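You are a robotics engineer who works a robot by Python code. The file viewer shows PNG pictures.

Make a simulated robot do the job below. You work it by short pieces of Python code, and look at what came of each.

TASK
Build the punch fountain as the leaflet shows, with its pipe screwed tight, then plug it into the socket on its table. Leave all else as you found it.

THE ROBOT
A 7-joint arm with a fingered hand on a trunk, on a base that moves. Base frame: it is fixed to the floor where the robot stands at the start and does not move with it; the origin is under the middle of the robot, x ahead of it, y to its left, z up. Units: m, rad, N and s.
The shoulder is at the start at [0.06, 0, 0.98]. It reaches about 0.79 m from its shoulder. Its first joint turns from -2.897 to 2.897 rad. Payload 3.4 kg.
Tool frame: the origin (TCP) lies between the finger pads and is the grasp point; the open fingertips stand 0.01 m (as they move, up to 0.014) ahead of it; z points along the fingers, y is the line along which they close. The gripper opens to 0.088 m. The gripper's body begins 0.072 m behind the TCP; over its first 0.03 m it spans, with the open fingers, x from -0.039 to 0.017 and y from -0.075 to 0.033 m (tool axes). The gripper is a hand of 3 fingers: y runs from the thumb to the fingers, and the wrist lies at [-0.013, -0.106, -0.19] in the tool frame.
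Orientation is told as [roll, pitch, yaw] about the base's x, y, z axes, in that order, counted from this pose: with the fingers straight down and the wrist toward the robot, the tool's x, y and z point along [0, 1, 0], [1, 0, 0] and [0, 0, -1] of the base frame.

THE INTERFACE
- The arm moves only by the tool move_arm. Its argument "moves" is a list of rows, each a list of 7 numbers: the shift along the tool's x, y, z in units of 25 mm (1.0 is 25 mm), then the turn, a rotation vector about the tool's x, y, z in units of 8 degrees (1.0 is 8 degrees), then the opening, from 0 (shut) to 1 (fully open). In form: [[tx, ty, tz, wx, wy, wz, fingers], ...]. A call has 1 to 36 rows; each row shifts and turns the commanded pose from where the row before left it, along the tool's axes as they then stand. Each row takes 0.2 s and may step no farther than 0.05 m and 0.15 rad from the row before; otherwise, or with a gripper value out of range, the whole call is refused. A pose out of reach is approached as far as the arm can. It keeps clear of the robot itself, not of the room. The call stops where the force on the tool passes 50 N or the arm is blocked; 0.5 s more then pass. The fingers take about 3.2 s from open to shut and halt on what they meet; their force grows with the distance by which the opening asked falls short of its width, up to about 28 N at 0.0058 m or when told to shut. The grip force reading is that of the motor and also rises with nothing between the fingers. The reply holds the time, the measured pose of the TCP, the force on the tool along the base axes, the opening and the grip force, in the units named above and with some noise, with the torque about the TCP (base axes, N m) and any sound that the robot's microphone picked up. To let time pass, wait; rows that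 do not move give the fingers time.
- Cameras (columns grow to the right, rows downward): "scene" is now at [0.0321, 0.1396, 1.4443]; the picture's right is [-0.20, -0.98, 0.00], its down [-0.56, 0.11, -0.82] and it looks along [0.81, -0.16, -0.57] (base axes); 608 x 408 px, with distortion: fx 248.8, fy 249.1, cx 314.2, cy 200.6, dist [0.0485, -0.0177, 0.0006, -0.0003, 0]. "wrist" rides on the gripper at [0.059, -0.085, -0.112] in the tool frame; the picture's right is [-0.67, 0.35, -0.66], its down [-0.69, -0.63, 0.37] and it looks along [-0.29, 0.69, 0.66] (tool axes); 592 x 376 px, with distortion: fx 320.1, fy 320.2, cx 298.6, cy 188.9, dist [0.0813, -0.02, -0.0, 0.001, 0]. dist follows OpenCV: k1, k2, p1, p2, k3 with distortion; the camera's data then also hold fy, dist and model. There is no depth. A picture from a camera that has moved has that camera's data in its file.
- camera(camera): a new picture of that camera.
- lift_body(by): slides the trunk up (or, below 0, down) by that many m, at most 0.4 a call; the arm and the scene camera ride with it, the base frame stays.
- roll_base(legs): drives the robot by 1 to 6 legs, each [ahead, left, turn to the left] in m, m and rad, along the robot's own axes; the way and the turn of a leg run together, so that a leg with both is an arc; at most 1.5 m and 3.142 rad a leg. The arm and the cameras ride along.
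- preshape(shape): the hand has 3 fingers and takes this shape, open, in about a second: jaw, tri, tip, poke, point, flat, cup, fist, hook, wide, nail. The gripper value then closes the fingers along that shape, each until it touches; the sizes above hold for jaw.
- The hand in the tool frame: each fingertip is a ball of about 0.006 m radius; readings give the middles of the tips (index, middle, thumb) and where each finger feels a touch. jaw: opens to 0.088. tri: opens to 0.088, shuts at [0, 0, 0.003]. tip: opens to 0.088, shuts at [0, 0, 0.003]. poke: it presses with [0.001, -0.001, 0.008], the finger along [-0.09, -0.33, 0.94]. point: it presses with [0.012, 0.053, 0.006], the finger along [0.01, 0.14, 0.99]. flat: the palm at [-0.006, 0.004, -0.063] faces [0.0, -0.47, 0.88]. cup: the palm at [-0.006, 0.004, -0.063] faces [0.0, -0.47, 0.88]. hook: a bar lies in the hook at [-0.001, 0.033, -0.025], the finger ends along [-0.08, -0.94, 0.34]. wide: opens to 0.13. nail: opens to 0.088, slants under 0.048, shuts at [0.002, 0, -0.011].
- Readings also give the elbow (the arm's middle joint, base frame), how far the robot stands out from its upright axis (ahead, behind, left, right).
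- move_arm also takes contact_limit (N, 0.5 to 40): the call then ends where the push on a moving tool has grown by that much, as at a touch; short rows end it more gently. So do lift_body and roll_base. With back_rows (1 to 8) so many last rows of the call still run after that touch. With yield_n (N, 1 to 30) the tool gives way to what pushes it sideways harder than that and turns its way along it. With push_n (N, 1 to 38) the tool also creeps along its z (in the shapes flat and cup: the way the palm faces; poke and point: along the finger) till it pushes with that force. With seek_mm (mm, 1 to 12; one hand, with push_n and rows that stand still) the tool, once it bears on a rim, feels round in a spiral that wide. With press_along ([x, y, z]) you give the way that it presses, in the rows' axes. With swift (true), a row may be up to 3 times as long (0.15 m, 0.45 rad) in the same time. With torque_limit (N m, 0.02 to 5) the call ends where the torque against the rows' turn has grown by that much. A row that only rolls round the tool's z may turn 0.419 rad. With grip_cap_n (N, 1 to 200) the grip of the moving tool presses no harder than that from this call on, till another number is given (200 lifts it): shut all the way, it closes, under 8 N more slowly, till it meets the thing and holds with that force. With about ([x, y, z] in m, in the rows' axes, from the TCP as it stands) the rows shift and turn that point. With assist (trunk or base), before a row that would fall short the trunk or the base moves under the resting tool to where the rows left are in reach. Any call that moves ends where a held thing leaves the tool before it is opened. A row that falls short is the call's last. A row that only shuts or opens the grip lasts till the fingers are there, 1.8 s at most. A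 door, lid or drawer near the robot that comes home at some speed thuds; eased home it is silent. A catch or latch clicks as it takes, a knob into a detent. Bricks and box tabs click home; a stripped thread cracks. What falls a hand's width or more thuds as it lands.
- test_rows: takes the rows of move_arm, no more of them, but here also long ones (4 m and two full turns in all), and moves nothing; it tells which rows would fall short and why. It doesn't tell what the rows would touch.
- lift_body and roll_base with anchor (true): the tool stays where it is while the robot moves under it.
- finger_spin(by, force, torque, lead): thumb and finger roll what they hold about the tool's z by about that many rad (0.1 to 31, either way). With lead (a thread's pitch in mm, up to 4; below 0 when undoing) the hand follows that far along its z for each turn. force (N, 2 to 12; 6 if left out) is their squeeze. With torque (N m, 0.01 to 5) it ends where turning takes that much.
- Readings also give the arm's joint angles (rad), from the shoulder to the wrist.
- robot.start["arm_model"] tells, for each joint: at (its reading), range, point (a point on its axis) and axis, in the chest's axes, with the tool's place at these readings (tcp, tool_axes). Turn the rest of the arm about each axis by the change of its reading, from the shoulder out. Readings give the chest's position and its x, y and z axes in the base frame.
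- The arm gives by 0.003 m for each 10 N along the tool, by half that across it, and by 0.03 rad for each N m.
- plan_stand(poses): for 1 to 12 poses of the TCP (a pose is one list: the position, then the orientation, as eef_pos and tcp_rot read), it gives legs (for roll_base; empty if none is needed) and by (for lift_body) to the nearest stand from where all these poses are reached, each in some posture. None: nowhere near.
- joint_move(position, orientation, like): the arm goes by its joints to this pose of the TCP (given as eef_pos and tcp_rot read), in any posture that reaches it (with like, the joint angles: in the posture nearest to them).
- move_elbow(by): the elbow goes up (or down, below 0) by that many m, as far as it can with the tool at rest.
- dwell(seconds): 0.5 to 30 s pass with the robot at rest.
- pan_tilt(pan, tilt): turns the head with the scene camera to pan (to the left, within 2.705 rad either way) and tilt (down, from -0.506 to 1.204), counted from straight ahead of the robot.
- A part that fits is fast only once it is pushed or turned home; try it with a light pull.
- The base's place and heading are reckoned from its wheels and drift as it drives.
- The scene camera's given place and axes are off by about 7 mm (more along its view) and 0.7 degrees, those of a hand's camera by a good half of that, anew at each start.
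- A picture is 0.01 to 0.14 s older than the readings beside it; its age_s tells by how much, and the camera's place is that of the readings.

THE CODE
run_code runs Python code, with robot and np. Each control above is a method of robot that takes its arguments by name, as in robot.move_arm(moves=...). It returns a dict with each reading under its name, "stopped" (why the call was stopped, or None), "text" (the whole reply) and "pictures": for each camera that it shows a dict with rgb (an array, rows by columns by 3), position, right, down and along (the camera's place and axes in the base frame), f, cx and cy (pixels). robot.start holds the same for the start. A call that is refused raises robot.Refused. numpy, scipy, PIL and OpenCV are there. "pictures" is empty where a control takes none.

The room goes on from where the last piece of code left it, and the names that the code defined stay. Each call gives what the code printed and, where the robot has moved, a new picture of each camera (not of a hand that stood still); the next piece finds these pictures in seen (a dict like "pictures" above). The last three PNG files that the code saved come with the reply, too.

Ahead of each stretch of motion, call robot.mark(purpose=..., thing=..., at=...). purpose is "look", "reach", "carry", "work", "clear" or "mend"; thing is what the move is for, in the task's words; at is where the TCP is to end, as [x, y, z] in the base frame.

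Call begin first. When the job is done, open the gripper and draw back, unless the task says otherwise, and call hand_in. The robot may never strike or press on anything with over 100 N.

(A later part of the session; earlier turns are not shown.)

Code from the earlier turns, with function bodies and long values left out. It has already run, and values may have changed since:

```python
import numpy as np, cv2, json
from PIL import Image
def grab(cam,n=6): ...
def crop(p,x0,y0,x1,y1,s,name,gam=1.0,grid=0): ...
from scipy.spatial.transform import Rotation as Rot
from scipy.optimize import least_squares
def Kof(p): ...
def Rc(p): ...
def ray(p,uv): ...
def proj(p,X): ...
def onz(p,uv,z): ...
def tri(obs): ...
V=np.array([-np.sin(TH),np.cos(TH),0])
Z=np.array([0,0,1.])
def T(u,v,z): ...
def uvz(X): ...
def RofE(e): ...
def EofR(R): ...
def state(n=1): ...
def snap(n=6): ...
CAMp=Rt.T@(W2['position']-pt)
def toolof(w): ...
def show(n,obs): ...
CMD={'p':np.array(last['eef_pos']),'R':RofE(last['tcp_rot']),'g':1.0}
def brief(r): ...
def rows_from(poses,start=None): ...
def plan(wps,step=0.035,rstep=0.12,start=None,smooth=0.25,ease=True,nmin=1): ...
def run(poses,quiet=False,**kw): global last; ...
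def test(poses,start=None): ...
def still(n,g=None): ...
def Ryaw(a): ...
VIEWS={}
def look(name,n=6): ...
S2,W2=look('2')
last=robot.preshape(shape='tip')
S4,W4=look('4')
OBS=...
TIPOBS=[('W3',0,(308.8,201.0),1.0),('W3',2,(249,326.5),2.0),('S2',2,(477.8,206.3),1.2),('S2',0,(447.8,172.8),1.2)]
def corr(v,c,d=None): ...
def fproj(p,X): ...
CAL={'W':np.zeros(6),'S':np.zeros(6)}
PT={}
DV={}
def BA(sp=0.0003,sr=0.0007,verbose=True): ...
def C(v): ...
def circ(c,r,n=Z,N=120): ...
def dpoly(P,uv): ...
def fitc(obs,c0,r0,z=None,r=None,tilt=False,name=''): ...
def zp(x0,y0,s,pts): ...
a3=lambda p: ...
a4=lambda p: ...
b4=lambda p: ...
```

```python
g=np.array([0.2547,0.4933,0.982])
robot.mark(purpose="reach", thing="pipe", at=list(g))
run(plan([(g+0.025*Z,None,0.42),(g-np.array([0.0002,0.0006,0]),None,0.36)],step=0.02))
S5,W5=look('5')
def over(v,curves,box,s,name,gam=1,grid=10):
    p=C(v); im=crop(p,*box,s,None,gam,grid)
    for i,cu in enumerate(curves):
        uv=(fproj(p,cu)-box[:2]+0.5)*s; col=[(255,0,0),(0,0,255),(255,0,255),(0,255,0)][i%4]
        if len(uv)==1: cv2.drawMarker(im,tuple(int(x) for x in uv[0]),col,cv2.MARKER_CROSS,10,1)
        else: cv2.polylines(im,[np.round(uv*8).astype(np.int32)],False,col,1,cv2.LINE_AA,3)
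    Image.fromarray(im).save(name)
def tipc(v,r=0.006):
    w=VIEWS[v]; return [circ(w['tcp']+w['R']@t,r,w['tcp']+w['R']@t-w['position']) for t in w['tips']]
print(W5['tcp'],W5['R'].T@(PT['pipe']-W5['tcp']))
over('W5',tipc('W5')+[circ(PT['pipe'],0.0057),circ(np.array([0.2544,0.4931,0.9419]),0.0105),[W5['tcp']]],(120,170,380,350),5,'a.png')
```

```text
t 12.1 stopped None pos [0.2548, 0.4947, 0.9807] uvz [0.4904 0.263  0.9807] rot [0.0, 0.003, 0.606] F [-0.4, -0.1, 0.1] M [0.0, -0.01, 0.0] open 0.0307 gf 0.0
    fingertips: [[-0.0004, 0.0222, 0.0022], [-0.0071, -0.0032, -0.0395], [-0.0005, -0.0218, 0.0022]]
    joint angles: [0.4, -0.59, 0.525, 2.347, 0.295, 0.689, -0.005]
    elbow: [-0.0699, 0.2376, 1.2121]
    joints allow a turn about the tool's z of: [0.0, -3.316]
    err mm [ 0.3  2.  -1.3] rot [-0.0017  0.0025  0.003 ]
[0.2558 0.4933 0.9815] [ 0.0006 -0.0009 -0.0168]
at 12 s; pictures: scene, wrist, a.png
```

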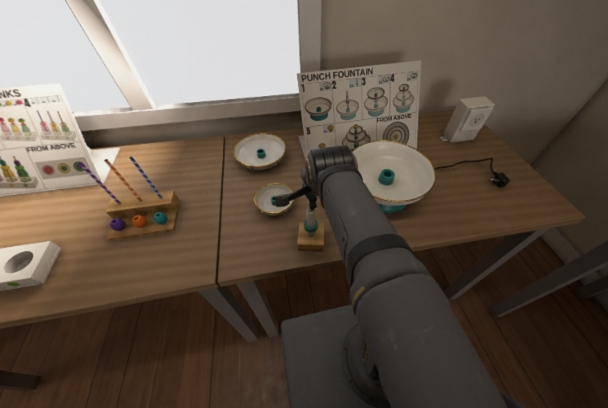

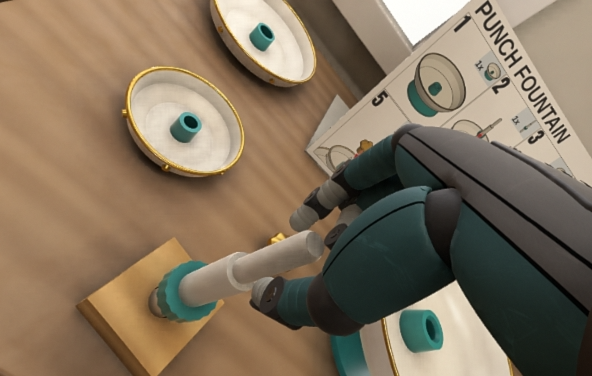

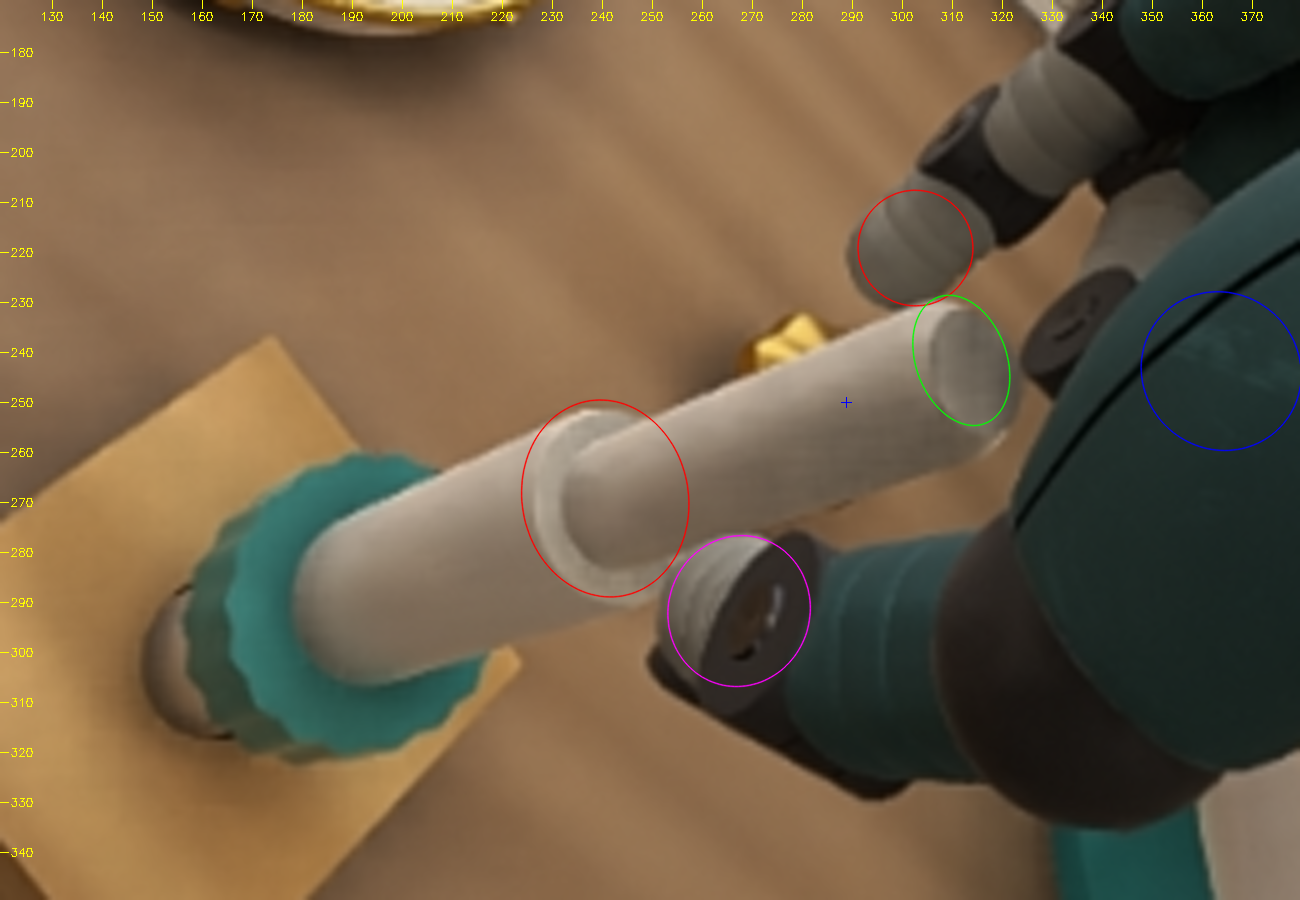

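```python
print(last['pictures'].keys())
for w in [last['pictures'].get('wrist'),seen['wrist']]+[robot.camera(camera='wrist')['pictures']['wrist'] for i in range(4)]:
    if w is not None:
        p,R=toolof(w); print(p,EofR(R),w['position'])
for k in '2345': print(VIEWS['W'+k]['tcp'],EofR(VIEWS['W'+k]['R']))
crop(W5,110,0,370,190,5,'b.png',1,10)
crop(W5,380,290,480,376,8,'c.png',1,10)
```

```text
dict_keys([])
[0.2558 0.4933 0.9815] [0.0016 0.0026 0.6051] [0.1519 0.4929 1.093 ]
[0.2558 0.4933 0.9815] [0.0016 0.0026 0.6051] [0.1519 0.4929 1.093 ]
[0.2558 0.4933 0.9815] [0.0016 0.0026 0.6051] [0.1519 0.4929 1.093 ]
[0.2558 0.4933 0.9815] [0.0016 0.0026 0.6051] [0.1519 0.4929 1.093 ]
[0.2558 0.4933 0.9815] [0.0016 0.0026 0.6051] [0.1519 0.4929 1.093 ]
[0.3926 0.1887 1.014 ] [ 0.    -0.002  0.624]
[0.3122 0.3483 1.0417] [0.0005 0.0035 0.6044]
[0.2552 0.5007 1.0338] [0.0018 0.0034 0.6038]
[0.2558 0.4933 0.9815] [0.0016 0.0026 0.6051]
at 12 s; pictures: b.png, c.png
```

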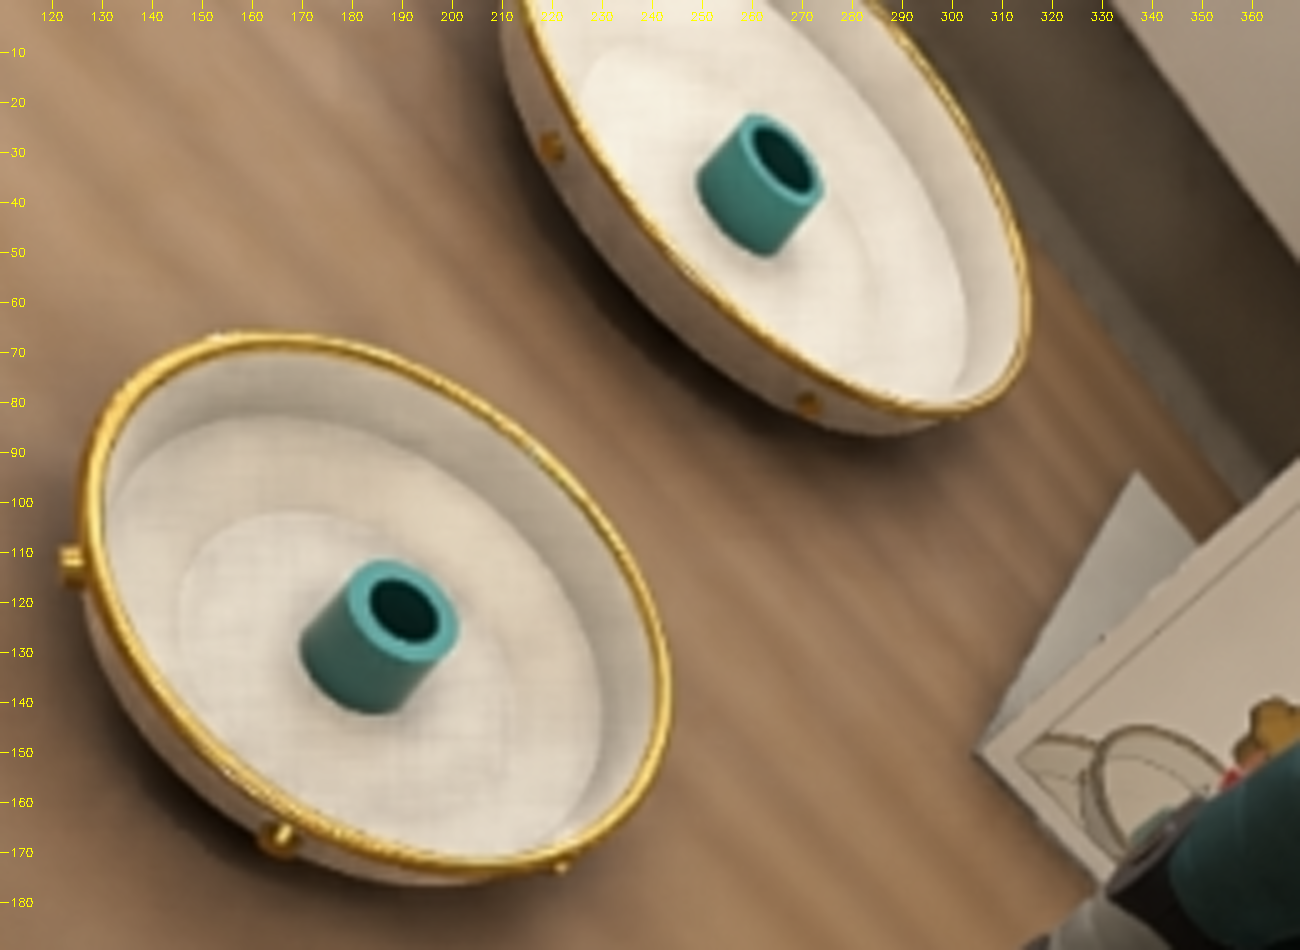

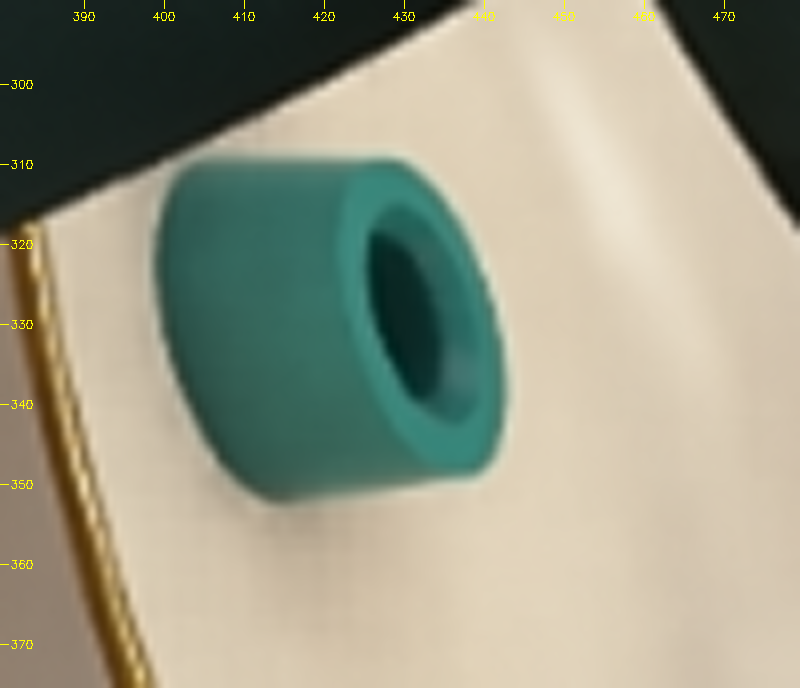

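```python
for k,uv in {'pipe':(314.6,243.5),'hubS':(190.3,121.7),'hubL':(266,31.4),'hub':(432.3,328.9),'leafBL':(304.2,149.6),'standBL':(174,236.4),'standBR':(224.2,302.2),'spoutS':(221.8,172.7),'spoutL':(271.3,80.3)}.items(): OBS[k]['W5']=uv
OBS['leafback']={'W4':(318.4,111),'W5':(336.8,93.6),'S2':(298.3,135.8)}
OBS['spoutL2']={'W4':(203,58.6),'W5':(220,28.8)}
OBS['spoutS2']={'W4':(147.3,193.5),'W5':(165.3,167)}
OBS['spoutS3']={'W4':(109.3,144.8),'W5':(124,112.8)}
TIPOBS+=[('W5',0,(300.5,220.3),1.0),('W5',2,(266,292),2.0)]
BA(sp=0.001,sr=0.002)
for k in DV: print(k,DV[k]*1000)
print(W5['R'].T@(PT['pipe']-W5['tcp']-DV['W5'][:3]))
```

```text
cost 14.889778352009309 W [ 0.0014 -0.002  -0.001  -0.0008  0.001   0.0013] [0.0007 0.0008 0.0016 0.0038 0.0039 0.0032] 
S [-0.0015 -0.0001 -0.0074  0.0074  0.0087  0.0091]
pipe [0.2548 0.4925 0.9998] [0.4891 0.2611 0.9998] sd [1.5 0.8 1.7] {'S2': (-0.1, -0.3), 'W3': (0.0, -0.0), 'W4': (-0.0, 0.3), 'W5': (-0.1, -0.1)}
gold [0.3903 0.4945 0.8406] [0.6019 0.1859 0.8406] sd [2.3 1.3 2.7] {'S2': (0.1, 0.2), 'W3': (-0.1, 0.0), 'W4': (0.1, -0.1)}
hubS [0.3312 0.6513 0.8255] [0.6422 0.3486 0.8255] sd [2.3 2.  3.1] {'S2': (-0.1, -0.1), 'W3': (-0.0, 0.0), 'W4': (0.0, 0.0), 'W5': (-0.0, -0.0)}
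hubL [0.5096 0.8091 0.824 ] [0.8786 0.3774 0.824 ] sd [7.7 6.7 6.8] {'S2': (0.2, -0.1), 'W4': (-0.1, -0.0), 'W5': (-0.0, -0.0)}
hub [0.5144 0.3509 0.8852] [ 0.6227 -0.0027  0.8852] sd [2.2 1.2 2.1] {'S2': (0.2, 0.2), 'W2': (0.1, 0.0), 'W3': (-0.4, -0.0), 'W4': (0.3, 0.1), 'W5': (-0.0, -0.1)}
leafTR [0.877  0.3677 1.0652] [ 0.9308 -0.1945  1.0652] sd [6.4 2.2 2.7] {'S2': (-0.2, -0.5), 'W2': (-0.2, -0.1), 'W3': (0.0, 0.4)}
leafBL [0.5228 0.6238 0.7998] [0.7844 0.2173 0.7998] sd [3.6 2.2 3.5] {'S2': (0.2, 0.1), 'W3': (0.2, -0.1), 'W4': (-0.5, -0.2), 'W5': (0.2, 0.2)}
standBR [0.299  0.4717 0.8364] [0.5137 0.2189 0.8364] sd [1.8 1.1 2.5] {'S2': (-0.1, 0.4), 'W3': (0.3, -0.3), 'W5': (-0.1, 0.2)}
standBL [0.2738 0.5371 0.837 ] [0.5301 0.2871 0.837 ] sd [2.9 1.4 5.7] {'S2': (0.2, -0.1), 'W4': (0.1, 0.0), 'W5': (-0.1, -0.1)}
standFL [0.2087 0.5121 0.8366] [0.4623 0.3034 0.8366] sd [1.8 1.2 4.9] {'S2': (0.1, -0.0), 'W4': (-0.0, -0.0)}
standFLb [0.2086 0.5118 0.803 ] [0.4621 0.3033 0.803 ] sd [1.9 1.3 5.3] {'S2': (-0.3, 0.1), 'W4': (0.1, 0.1)}
above [0.7457 0.3698 0.8578] [ 0.8239 -0.1183  0.8578] sd [7.2 2.8 4.8] {'S2': (-0.1, 0.2), 'W2': (0.1, -0.0)}
spoutS [0.3502 0.5932 0.8219] [0.6249 0.29   0.8219] sd [2.3 1.6 3. ] {'W3': (-0.5, 0.5), 'W4': (0.1, -0.7), 'W5': (0.4, 0.1)}
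spoutL [0.484  0.725  0.8205] [0.8098 0.3227 0.8205] sd [3.6 2.9 3.6] {'W3': (0.3, -0.2), 'W4': (-0.2, 0.3), 'W5': (-0.0, -0.1)}
arrow3 [0.7508 0.4688 0.9815] [ 0.8843 -0.0397  0.9815] sd [5.1 2.5 2.7] {'W2': (-0.0, 0.0), 'W3': (0.0, -0.0)}
picgold [0.6732 0.5052 0.9103] [0.841  0.0344 0.9103] sd [4.3 2.5 3. ] {'W2': (0.0, -0.0), 'W3': (-0.0, 0.0)}
icon3 [0.7931 0.4555 1.0256] [ 0.9115 -0.0746  1.0256] sd [5.6 2.5 2.6] {'W2': (-0.1, 0.0), 'W3': (0.1, -0.0)}
leafback [0.6708 0.7328 0.804 ] [0.968  0.2231 0.804 ] sd [10.9  5.5  7.4] {'W4': (0.0, 0.1), 'W5': (-0.0, -0.1), 'S2': (-0.0, -0.1)}
spoutL2 [0.4227 0.7911 0.8216] [0.7968 0.4119 0.8216] sd [6.8 7.3 7.6] {'W4': (0.0, 0.0), 'W5': (-0.0, -0.0)}
spoutS2 [0.2927 0.6048 0.8216] [0.5841 0.3322 0.8216] sd [3.9 3.  7.7] {'W4': (-0.2, -0.1), 'W5': (0.2, 0.1)}
spoutS3 [0.2735 0.6626 0.8175] [0.6011 0.3906 0.8175] sd [3.4 4.2 7.5] {'W4': (0.2, 0.1), 'W5': (-0.2, -0.1)}
W3 0 [0.2759 0.4796]
W3 2 [-3.7276  0.3537]
S2 2 [-0.9699  0.1609]
S2 0 [0.54   0.7604]
W5 0 [ 0.9061 -0.7445]
W5 2 [ 0.2642 -0.0877]
S2 [ 0.0932 -0.0605  0.368  -0.2306 -1.162  -0.5412]
W2 [ 0.2713  0.293  -0.0448 -0.1787  0.0243  0.781 ]
W3 [-0.1475  0.1412 -0.6693  1.1278  1.1699 -1.3343]
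W4 [ 0.1707 -0.7863  0.3325 -0.6449 -0.6951  0.5912]
W5 [-0.3923  0.3676 -0.0104 -0.4124  0.0019 -0.0923]
[-0.0006 -0.0013 -0.0183]
at 12 s; pictures: none, as the robot has not moved
```

```python
run(still(1,0.0)+still(2,0.0),grip_cap_n=16)
S6,W6=look('6'); print(W6['tcp'],EofR(W6['R']))
over('W6',tipc('W6')+[circ(PT['pipe'],0.0057),[W6['tcp']]],(120,170,380,350),5,'a.png')
```

```text
t 14.0 stopped None pos [0.2549, 0.4946, 0.9807] uvz [0.4904 0.2628 0.9807] rot [0.0, 0.003, 0.606] F [0.3, 0.4, -0.2] M [-0.01, 0.0, 0.03] open 0.0077 gf 16.4
    mean force: [0.14, 0.16, -0.12]
    fingertips: [[0.0024, 0.0075, 0.0029], [-0.0068, -0.0032, -0.0451], [-0.0013, -0.0115, 0.0022]]
    touch: [[0.001, 0.0045, 0.0032], -, [-0.0005, -0.0084, 0.0021]]
    joint angles: [0.4, -0.59, 0.525, 2.347, 0.295, 0.688, -0.005]
    elbow: [-0.0737, 0.2387, 1.213]
    joints allow a turn about the tool's z of: [0.0, -3.316]
    err mm [ 0.4  1.9 -1.3] rot [-0.0017  0.0025  0.003 ]
[0.2559 0.4933 0.9815] [0.0017 0.0023 0.6047]
at 14 s; pictures: scene, wrist, a.png
```

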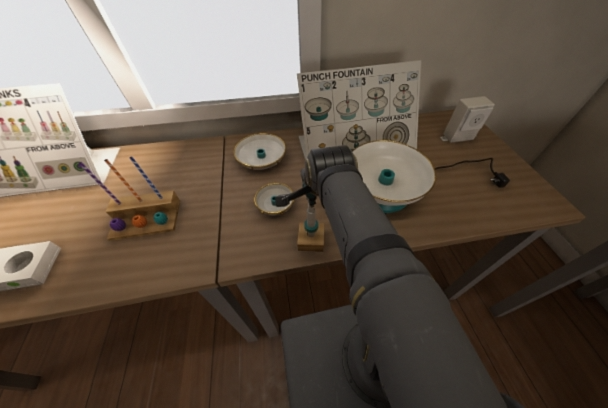

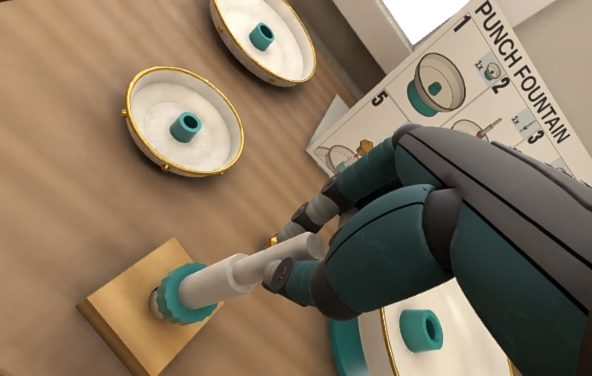

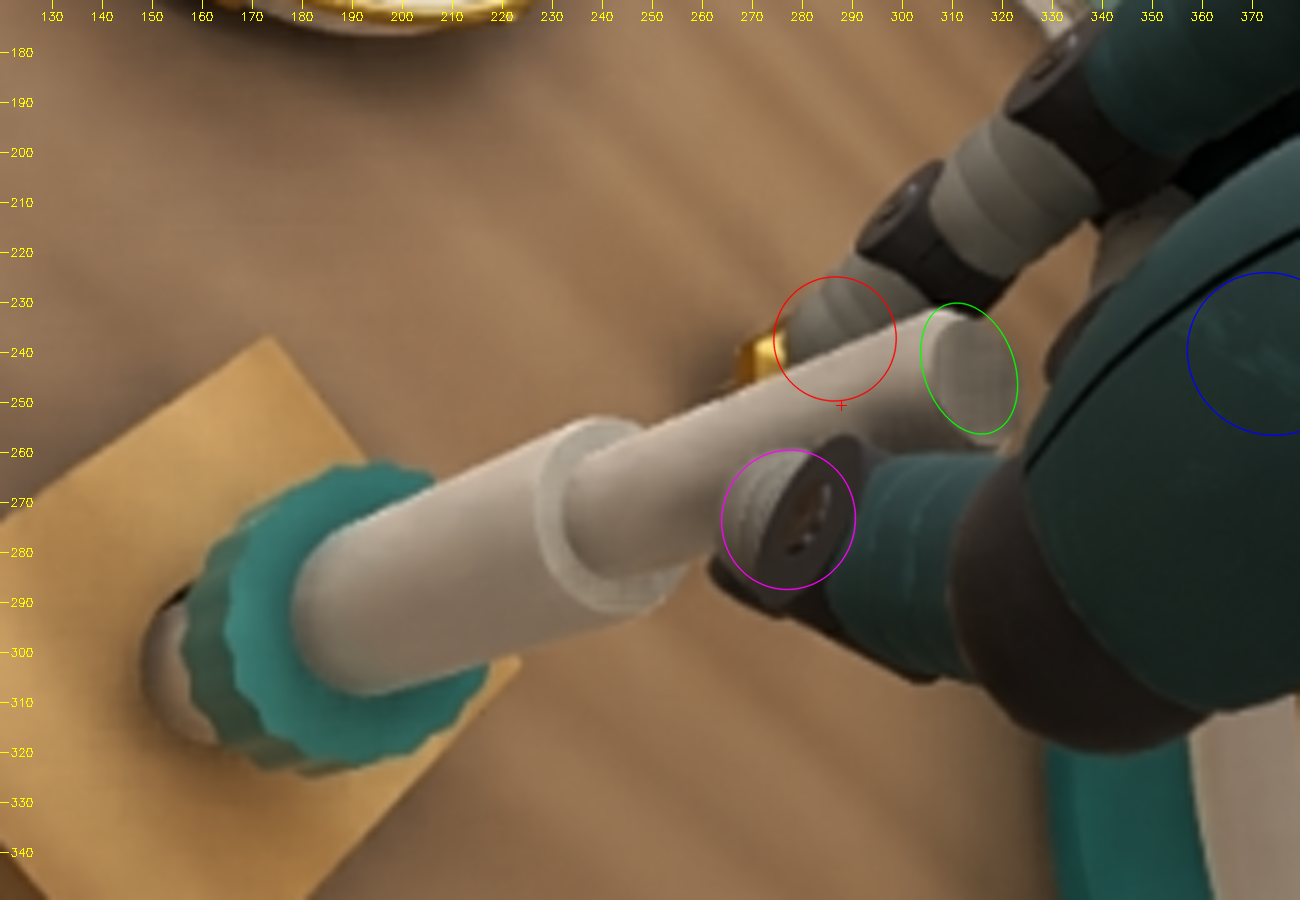

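```python
a2=lambda p:zp(0,0,4,p)
fitc({'W2':a2([(460,150),(490,40),(480,310),(570,500),(700,655),(850,778),(1000,840),(1130,855),(930,5),(1100,130),(1190,225)]),'W3':zp(220,150,5,[(122,300),(150,120),(215,8),(155,500),(260,740),(550,995),(640,1004),(750,975)]),'W4':zp(290,280,6,[(322,390),(360,560),(932,65),(1040,380),(1078,560)])},PT['hub']+0.02*Z,0.12,name='basin rim')
robot.mark(purpose="carry", thing="pipe", at=[0.515,0.351,1.05])
p0=CMD['p'].copy()
run(plan([(p0+0.04*Z,None,0)],step=0.012)[:-1]+plan([(p0+0.13*Z,None,0)],step=0.03,start=dict(CMD,p=p0+0.036*Z)))
S7,W7=look('7')
```

```text
basin rim c [0.5138 0.35   0.9103] uvz [ 0.6217 -0.0031  0.9103] r 0.12718 n [0. 0. 1.] rms 0.5
t 16.4 stopped None pos [0.2557, 0.4945, 1.1116] uvz [0.491  0.2623 1.1116] rot [0.0, 0.003, 0.606] F [0.3, -0.3, -0.6] M [0.02, 0.03, -0.01] open 0.0076 gf 15.5
    fingertips: [[0.0024, 0.0075, 0.0029], [-0.0067, -0.0013, -0.0484], [0.001, -0.0122, 0.0018]]
    touch: [[0.0011, 0.0053, 0.0031], -, [0.0007, -0.0088, 0.0023]]
    joint angles: [0.457, -0.56, 0.459, 1.908, 0.241, 1.1, 0.002]
    elbow: [-0.0618, 0.2453, 1.2166]
    joints allow a turn about the tool's z of: [0.0, -2.094]
    err mm [ 1.2  1.8 -0.4] rot [-0.0017  0.0025  0.003 ]
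at 16 s; pictures: scene, wrist
```

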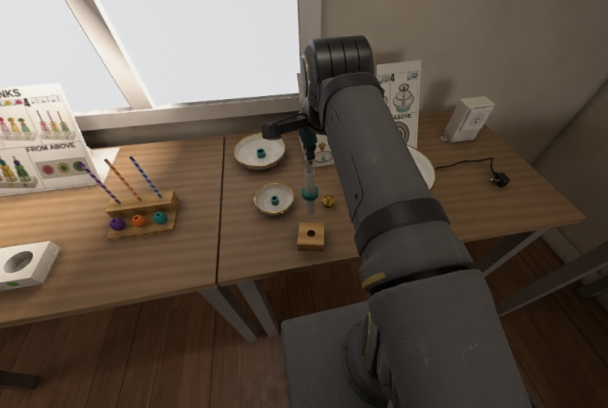

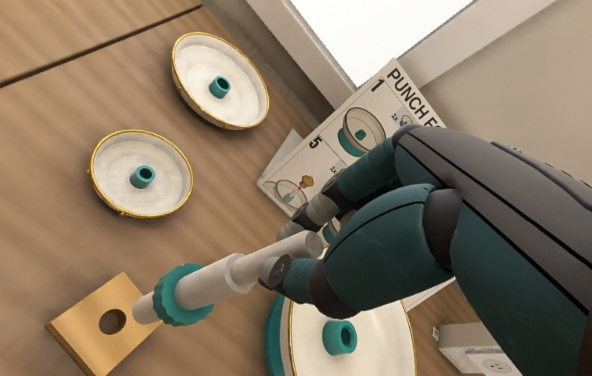

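```python
crop(W7,90,210,340,350,5,'a.png',1,10)
crop(S7,285,130,345,255,8,'b.png',0.7,10)
crop(W7,80,20,340,225,5,'c.png',1,10)
print(W7['tcp'],EofR(W7['R']))
```

```text
[0.2567 0.4942 1.1117] [0.0022 0.0049 0.6035]
at 16 s; pictures: a.png, b.png, c.png
```

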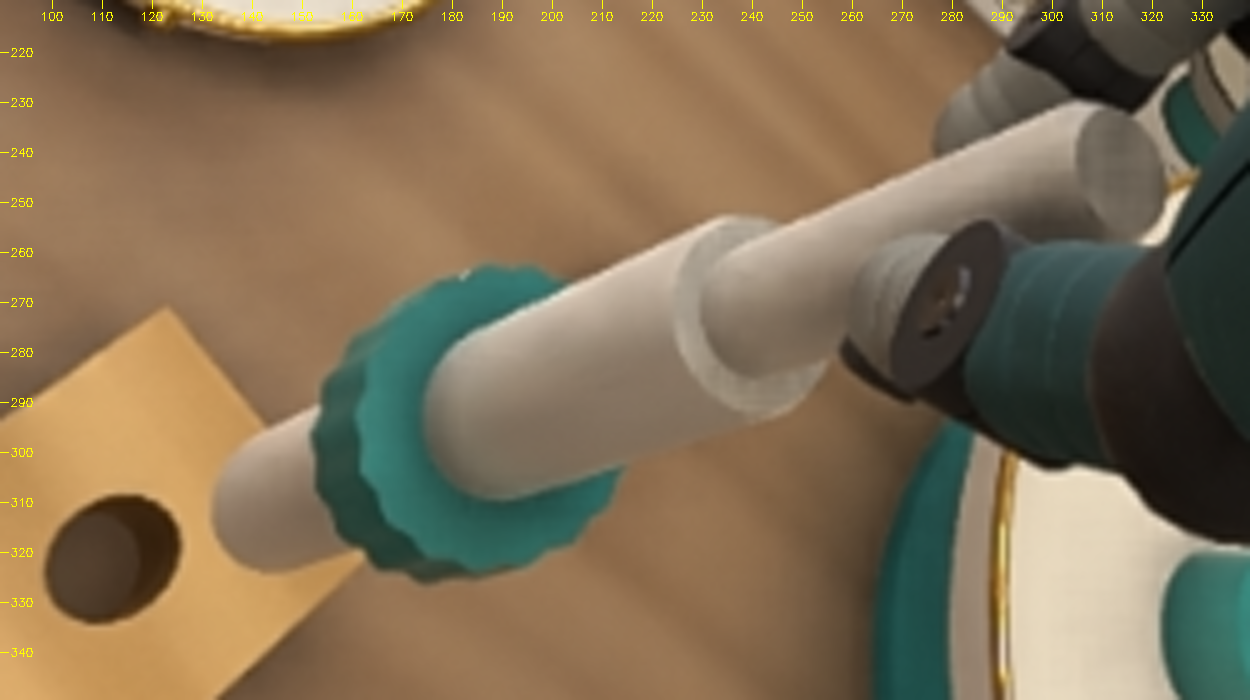

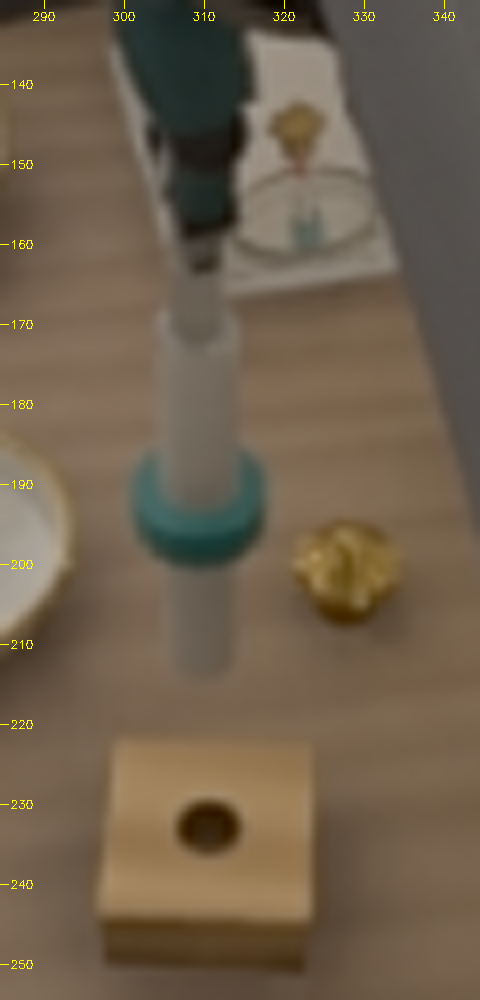

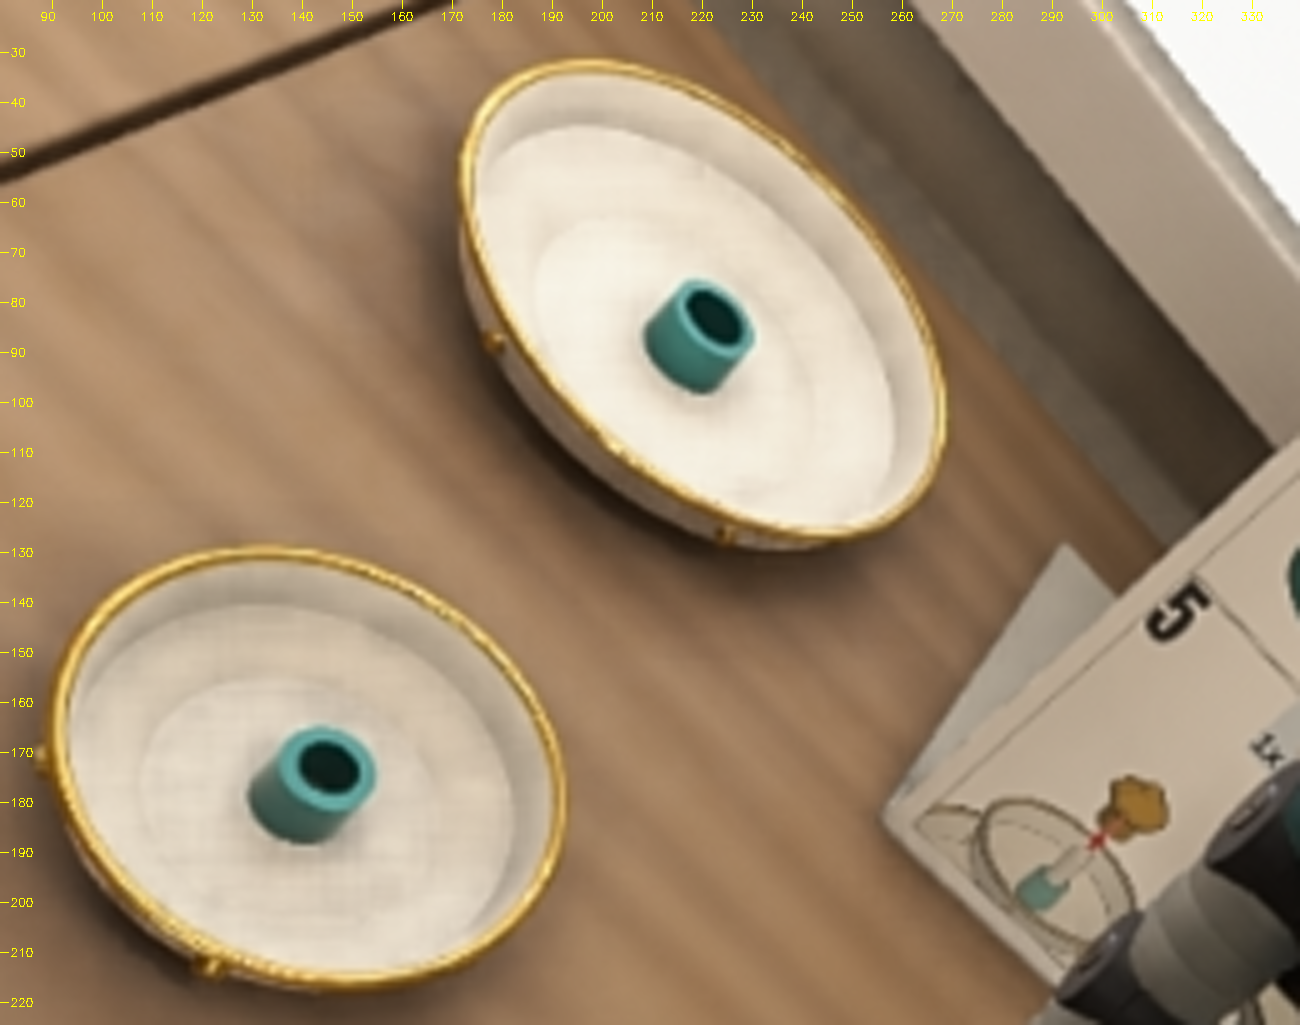

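```python
for k,uv in {'hubS':(145.2,172.8),'hubL':(222.4,82.8),'leafBL':(255.5,183.2),'standBL':(123,270.6),'spoutL':(224.8,126.3),'leafback':(292.4,127.8),'spoutL2':(178.2,88.2),'spoutS2':(121.3,212.8)}.items(): OBS[k]['W7']=uv
OBS['standhole']={'W7':(112,321.2),'S2':(310.5,232.8)}
BA(sp=0.001,sr=0.002,verbose=False)
DV['S7']=DV['S2']
for k in DV: print(k,DV[k]*1000)
print(S7['position']-S2['position'], Rot.from_matrix(Rc(S7)@Rc(S2).T).as_rotvec())
for k in ['hub','hubL','hubS','standhole','gold']: print(k,PT[k])
def intool(v,X):
    w=VIEWS[v]; d=DV.get(v,np.zeros(6)); Rd=Rot.from_rotvec(d[3:]).as_matrix(); R=Rd@w['R']; p=w['position']+d[:3]-R@CAMp
    return R.T@(X-p)
for n,ws,ss in [('bottom',(145,310),(309.6,211)),('collar',(188.2,293.5),(309.3,191.5)),('shoulder',(239.6,272.8),(309.1,170))]:
    X=show(n,[(C('W7'),ws),(C('S2'),ss)]); print('  tool',intool('W7',X))
a7=lambda p:zp(90,210,5,p)
for rr in (0.0095,0.01,0.0105,0.011):
    c,_,_=fitc({'W7':a7([(212,510),(218,478),(235,452),(218,540),(240,565),(272,574)])},np.array([0.256,0.494,0.94]),rr,r=rr); print(intool('W7',c))
fitc({'W7':a7([(46,575),(62,528),(105,497),(150,499),(180,545),(160,596),(100,624),(60,608)])},PT['standhole'],0.011,z=PT['standhole'][2],name='standhole')
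c5=lambda p:zp(380,290,8,p)
fitc({'W5':c5([(366,255),(375,215),(400,204),(435,232),(465,295),(480,370),(472,412),(448,422),(412,395),(380,330)])},PT['hub'],0.013,z=PT['hub'][2],name='mouth')
fitc({'W5':c5([(338,240),(350,178),(390,159),(440,195),(485,285),(507,385),(495,455),(460,476),(410,442),(360,345)])},PT['hub'],0.02,z=PT['hub'][2],name='outer')
```

```text
cost 16.258189906338494 W [ 0.0013 -0.002  -0.001  -0.0004  0.0011  0.001 ] [0.0007 0.0008 0.0016 0.0037 0.0038 0.0031] 
S [-0.0016  0.0001 -0.0071  0.0074  0.0091  0.0087]
W3 0 [0.2742 0.495 ]
W3 2 [-3.7618  0.317 ]
S2 2 [-0.9263  0.1594]
S2 0 [0.571  0.7434]
W5 0 [ 0.9015 -0.7399]
W5 2 [ 0.242  -0.1142]
S2 [ 0.0843 -0.0354  0.3467 -0.2049 -1.1369 -0.5021]
W2 [ 0.222   0.3525 -0.0885 -0.1673  0.1601  0.8715]
W3 [-0.2333  0.1241 -0.671   1.0446  1.431  -1.2894]
W4 [ 0.1785 -0.8487  0.1019 -1.1177 -0.5735  0.316 ]
W5 [-0.4154  0.2481 -0.0899 -0.5237  0.1024 -0.4885]
W7 [ 0.1562  0.0996  0.3775  0.6093 -0.6569  0.6174]
S7 [ 0.0843 -0.0354  0.3467 -0.2049 -1.1369 -0.5021]
[-0.0004  0.0006 -0.0008] [-0.0004 -0.0003 -0.0001]
hub [0.5141 0.3509 0.8854]
hubL [0.5082 0.8079 0.8249]
hubS [0.3308 0.6508 0.826 ]
standhole [0.2527 0.4917 0.8399]
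gold [0.3899 0.4943 0.8409]
bottom [0.2482 0.4909 0.9455] uvz [0.4828 0.2636 0.9455] [array([0.6, 0.2]), array([-0.2,  0.1])]
  tool [ 0.0016 -0.0085  0.1667]
collar [0.252  0.4917 1.0124] uvz [0.4864 0.2621 1.0124] [array([-0.4, -0.1]), array([ 0.1, -0.1])]
  tool [ 0.0003 -0.0052  0.0997]
shoulder [0.2528 0.4923 1.0757] uvz [0.4874 0.2621 1.0757] [array([1. , 0.1]), array([-0.2,  0.2])]
  tool [ 0.0004 -0.0044  0.0365]
 c [0.1458 0.4956 1.2206] uvz [0.4012 0.3255 1.2206] r 0.0095 n [0. 0. 1.] rms 3.44
[ 0.0643 -0.0912 -0.1079]
 c [0.0659 0.4991 1.482 ] uvz [0.3374 0.3737 1.482 ] r 0.01 n [0. 0. 1.] rms 0.07
[ 0.1131 -0.156  -0.369 ]
 c [0.2456 0.4915 0.9573] uvz [0.481  0.2655 0.9573] r 0.0105 n [0. 0. 1.] rms 0.07
[ 0.0036 -0.0103  0.1549]
 c [0.25   0.4913 0.9445] uvz [0.4845 0.2629 0.9445] r 0.011 n [0. 0. 1.] rms 0.07
[ 0.0009 -0.0068  0.1677]
standhole c [0.2531 0.4917 0.8399] uvz [0.4873 0.2614 0.8399] r 0.01162 n [0. 0. 1.] rms 0.15
mouth c [0.5148 0.351  0.8854] uvz [ 0.623  -0.0029  0.8854] r 0.01421 n [0. 0. 1.] rms 0.26
outer c [0.5147 0.3508 0.8854] uvz [ 0.6229 -0.003   0.8854] r 0.02074 n [0. 0. 1.] rms 0.25
at 16 s; pictures: none, as the robot has not moved
```

```python
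pb=np.array([0.001,-0.007,0.167]); pp=np.array([0.0008,-0.002,0.0026])
def align(R,a_tool,target):
    a=R@a_tool/np.linalg.norm(a_tool); ax=np.cross(a,target); s=np.linalg.norm(ax)
    return Rot.from_rotvec(ax/max(s,1e-12)*np.arctan2(s,a@target)).as_matrix()@R
HUB=np.array([0.5143,0.3508,0.8854])
Rp=align(Ryaw(0.0),pb-pp,-Z)
off=np.array([0.0015,0.0015,-0.0003])
tp=HUB+0.012*Z-Rp@pb-off
robot.mark(purpose="carry", thing="pipe", at=list(tp-0.025*Z))
run(plan([(tp+0.05*Z+0.03*V,Rp,0),(tp,Rp,0)],step=0.028,smooth=0.5))
S8,W8=look('8'); print(W8['tcp'],EofR(W8['R']))
B=W8['tcp']+W8['R']@pb; print(B)
over('W8',[circ(HUB,0.0207),circ(B,0.011),circ(HUB,0.0142)],(90,210,340,360),5,'a.png')
over('S8',[circ(HUB,0.0207),circ(B,0.011)],(360,90,440,200),9,'b.png',0.7)
```

```text
t 19.5 stopped None pos [0.5159, 0.351, 1.0635] uvz [ 0.624  -0.0035  1.0635] rot [-0.002, -0.025, 0.605] F [0.1, -0.1, -0.5] M [0.01, 0.01, -0.01] open 0.0075 gf 15.8
    fingertips: [[0.0024, 0.0078, 0.0039], [-0.0067, -0.0013, -0.0484], [0.0031, -0.0124, 0.0011]]
    touch: [[0.0007, 0.0047, 0.0032], -, [0.0023, -0.008, 0.0017]]
    joint angles: [0.606, 0.143, 0.063, 1.477, 0.38, 0.953, -0.658]
    elbow: [0.1187, 0.2514, 1.2334]
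    joints allow a turn about the tool's z of: [2.094, -1.222]
    err mm [ 1.0667  1.2674 -1.3367] rot [-0.0037  0.004   0.002 ]
[0.5154 0.3512 1.065 ] [-0.0005 -0.0273  0.6021]
[0.5128 0.3506 0.8979]
at 20 s; pictures: scene, wrist, a.png, b.png
```

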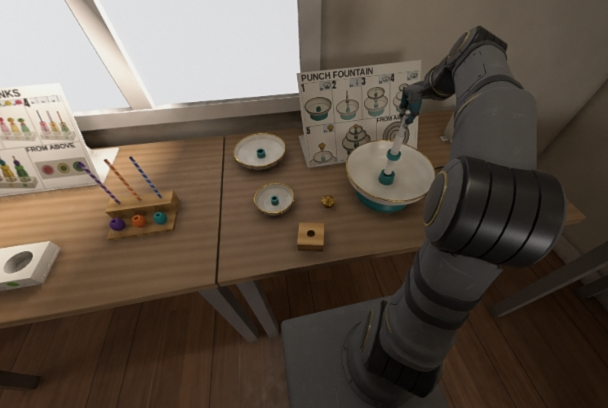

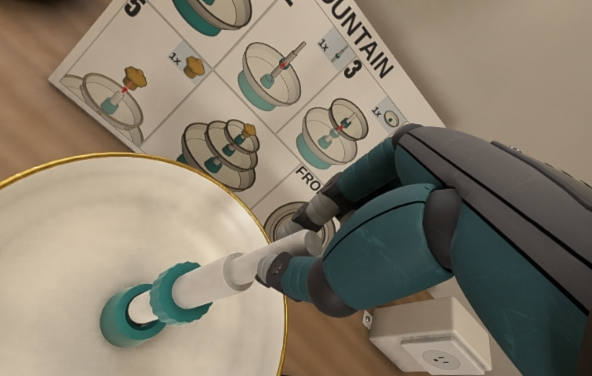

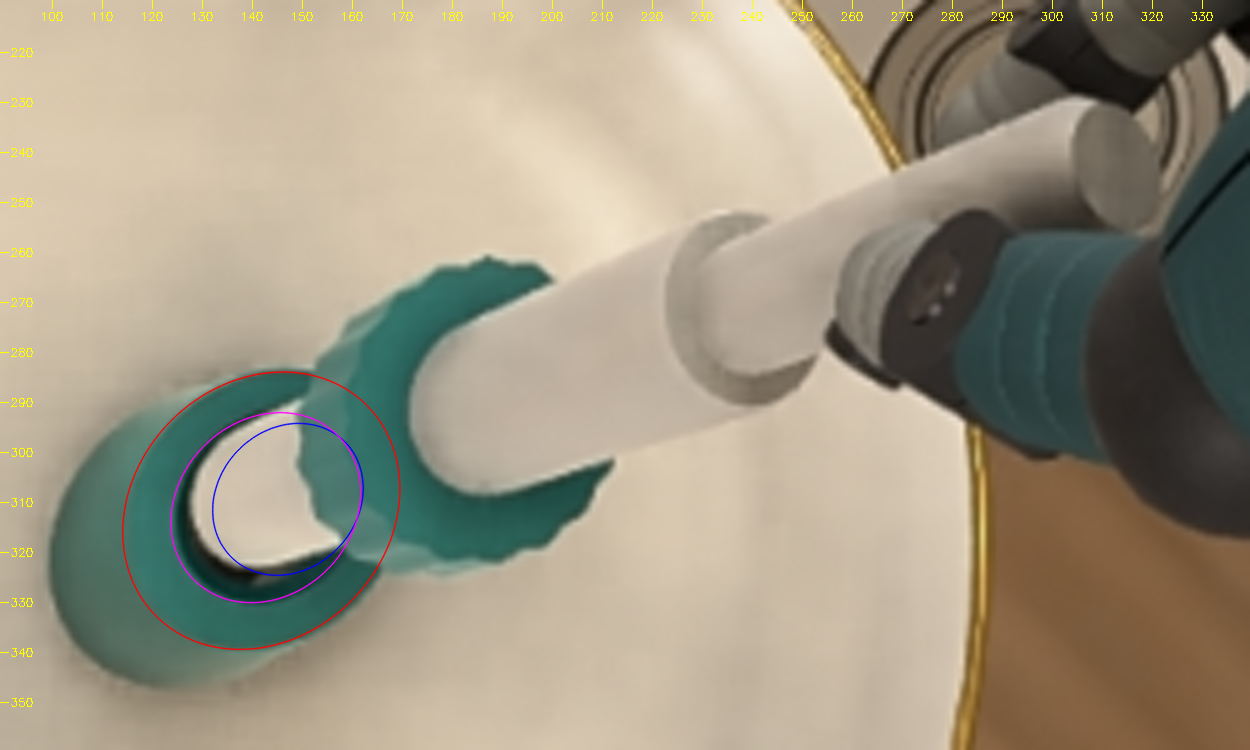

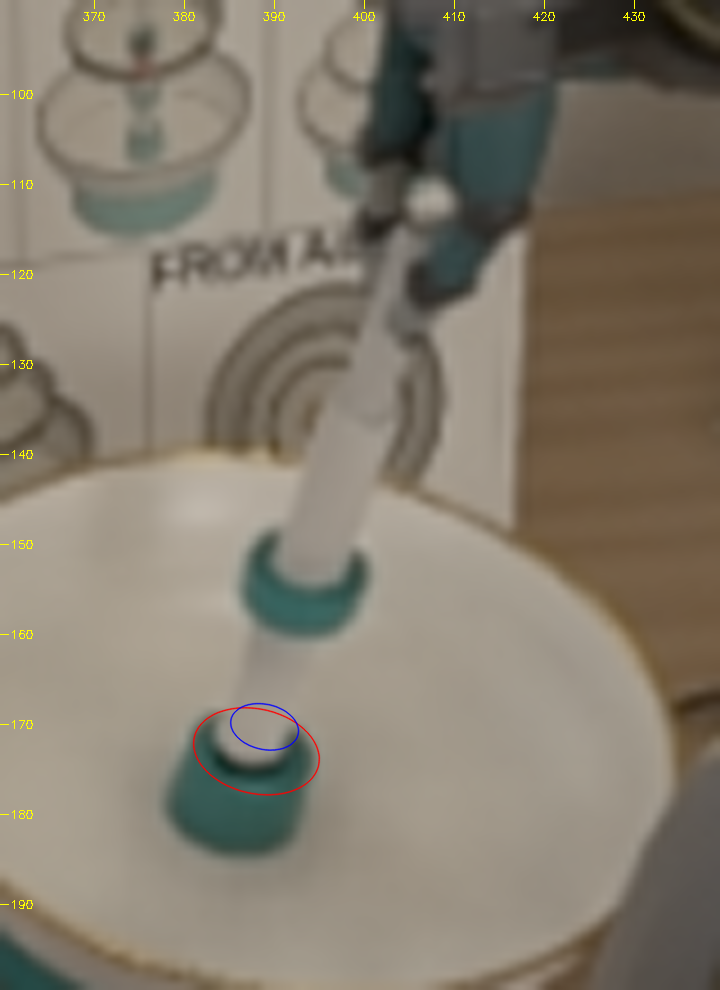

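```python
for zz in (0.892,0.895,0.898):
    c,_,_=fitc({'W8':a7([(190,503),(196,468),(215,442),(197,535),(220,559),(253,568)])},B,0.0105,z=zz,r=0.0105); print(uvz(c-HUB))
print(uvz(onz(C('S2'),(387.9,171.6),0.895)-HUB), uvz(onz(C('S8'),(387.9,171.6),0.895)-onz(C('S8'),(387.5,173.3),HUB[2])))
for n,ws,ss in [('top',(312.3,243),(407.3,111.8)),('collar',(185.5,292.5),(394.1,151.8))]:
    X=show(n,[(C('W8'),ws),(C('S2'),ss)]); print(uvz(X-HUB))
```

```text
c [0.5114 0.353  0.892 ] uvz [0.6214 0.0007 0.892 ] r 0.0105 n [0. 0. 1.] rms 0.37
[-0.0012  0.0034  0.0066]
 c [0.5105 0.3529 0.895 ] uvz [0.6206 0.0012 0.895 ] r 0.0105 n [0. 0. 1.] rms 0.33
[-0.0019  0.0039  0.0096]
 c [0.5095 0.3529 0.898 ] uvz [0.6198 0.0017 0.898 ] r 0.0105 n [0. 0. 1.] rms 0.28
[-0.0027  0.0045  0.0126]
[-0.002   0.002   0.0096] [-0.0022  0.0019  0.0096]
top [0.4886 0.3509 1.1049] uvz [0.6014 0.0119 1.1049] [array([-0.7, -1.4]), array([0.2, 0. ])]
[-0.0211  0.0146  0.2195]
collar [0.5079 0.3515 0.9735] uvz [0.6177 0.0015 0.9735] [array([-0.2, -0.6]), array([0.2, 0. ])]
[-0.0049  0.0042  0.0881]
at 20 s; pictures: none, as the robot has not moved
```

```python
a_w=np.array(T(-0.0018,0.003,-0.168))
Rn=align(CMD['R'],CMD['R'].T@a_w,-Z)
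p1=CMD['p']-0.0007*V
robot.mark(purpose="carry", thing="pipe", at=list(p1-0.025*Z))
run([(p1-0.001*Z,Rn,0)]+[(p1-(0.001+0.003*i)*Z,Rn,0) for i in range(1,13)],contact_limit=3)
S9,W9=look('9'); print(W9['tcp'],EofR(W9['R']))
over('W9',[circ(HUB,0.0207),circ(HUB,0.0105),[HUB,HUB+0.17*Z]],(90,210,340,360),5,'a.png')
over('S9',[circ(HUB,0.0207),[HUB,HUB+0.17*Z]],(360,90,440,200),9,'b.png',0.7)
```

```text
t 22.4 stopped stopped in row 12: the force on the tool changed by as much as was asked; the commanded pose now lies on the row's line, as far along as the tool got pos [0.5167, 0.3508, 1.0375] uvz [ 0.6245 -0.0041  1.0375] rot [-0.022, -0.042, 0.604] F [1.8, 0.2, -1.6] M [0.02, -0.02, -0.07] open 0.0067 gf 16.1
    fingertips: [[0.0003, 0.0089, 0.0042], [-0.0067, -0.0013, -0.0484], [0.0017, -0.0116, 0.0023]]
    touch: [[0.0016, 0.0061, 0.0043], -, [0.001, -0.0069, 0.002]]
    joint angles: [0.604, 0.127, 0.065, 1.588, 0.403, 0.841, -0.709]
    elbow: [0.1186, 0.2575, 1.2347]
    joints allow a turn about the tool's z of: [2.269, -1.396]
    stopped in row 12: the force on the tool changed by as much as was asked; the commanded pose now lies on the row's line, as far along as the tool got
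    err mm [0. 0. 0.] rot [0. 0. 0.]
[0.5162 0.3521 1.0375] [-0.0228 -0.0427  0.602 ]
at 22 s; pictures: scene, wrist, a.png, b.png
```

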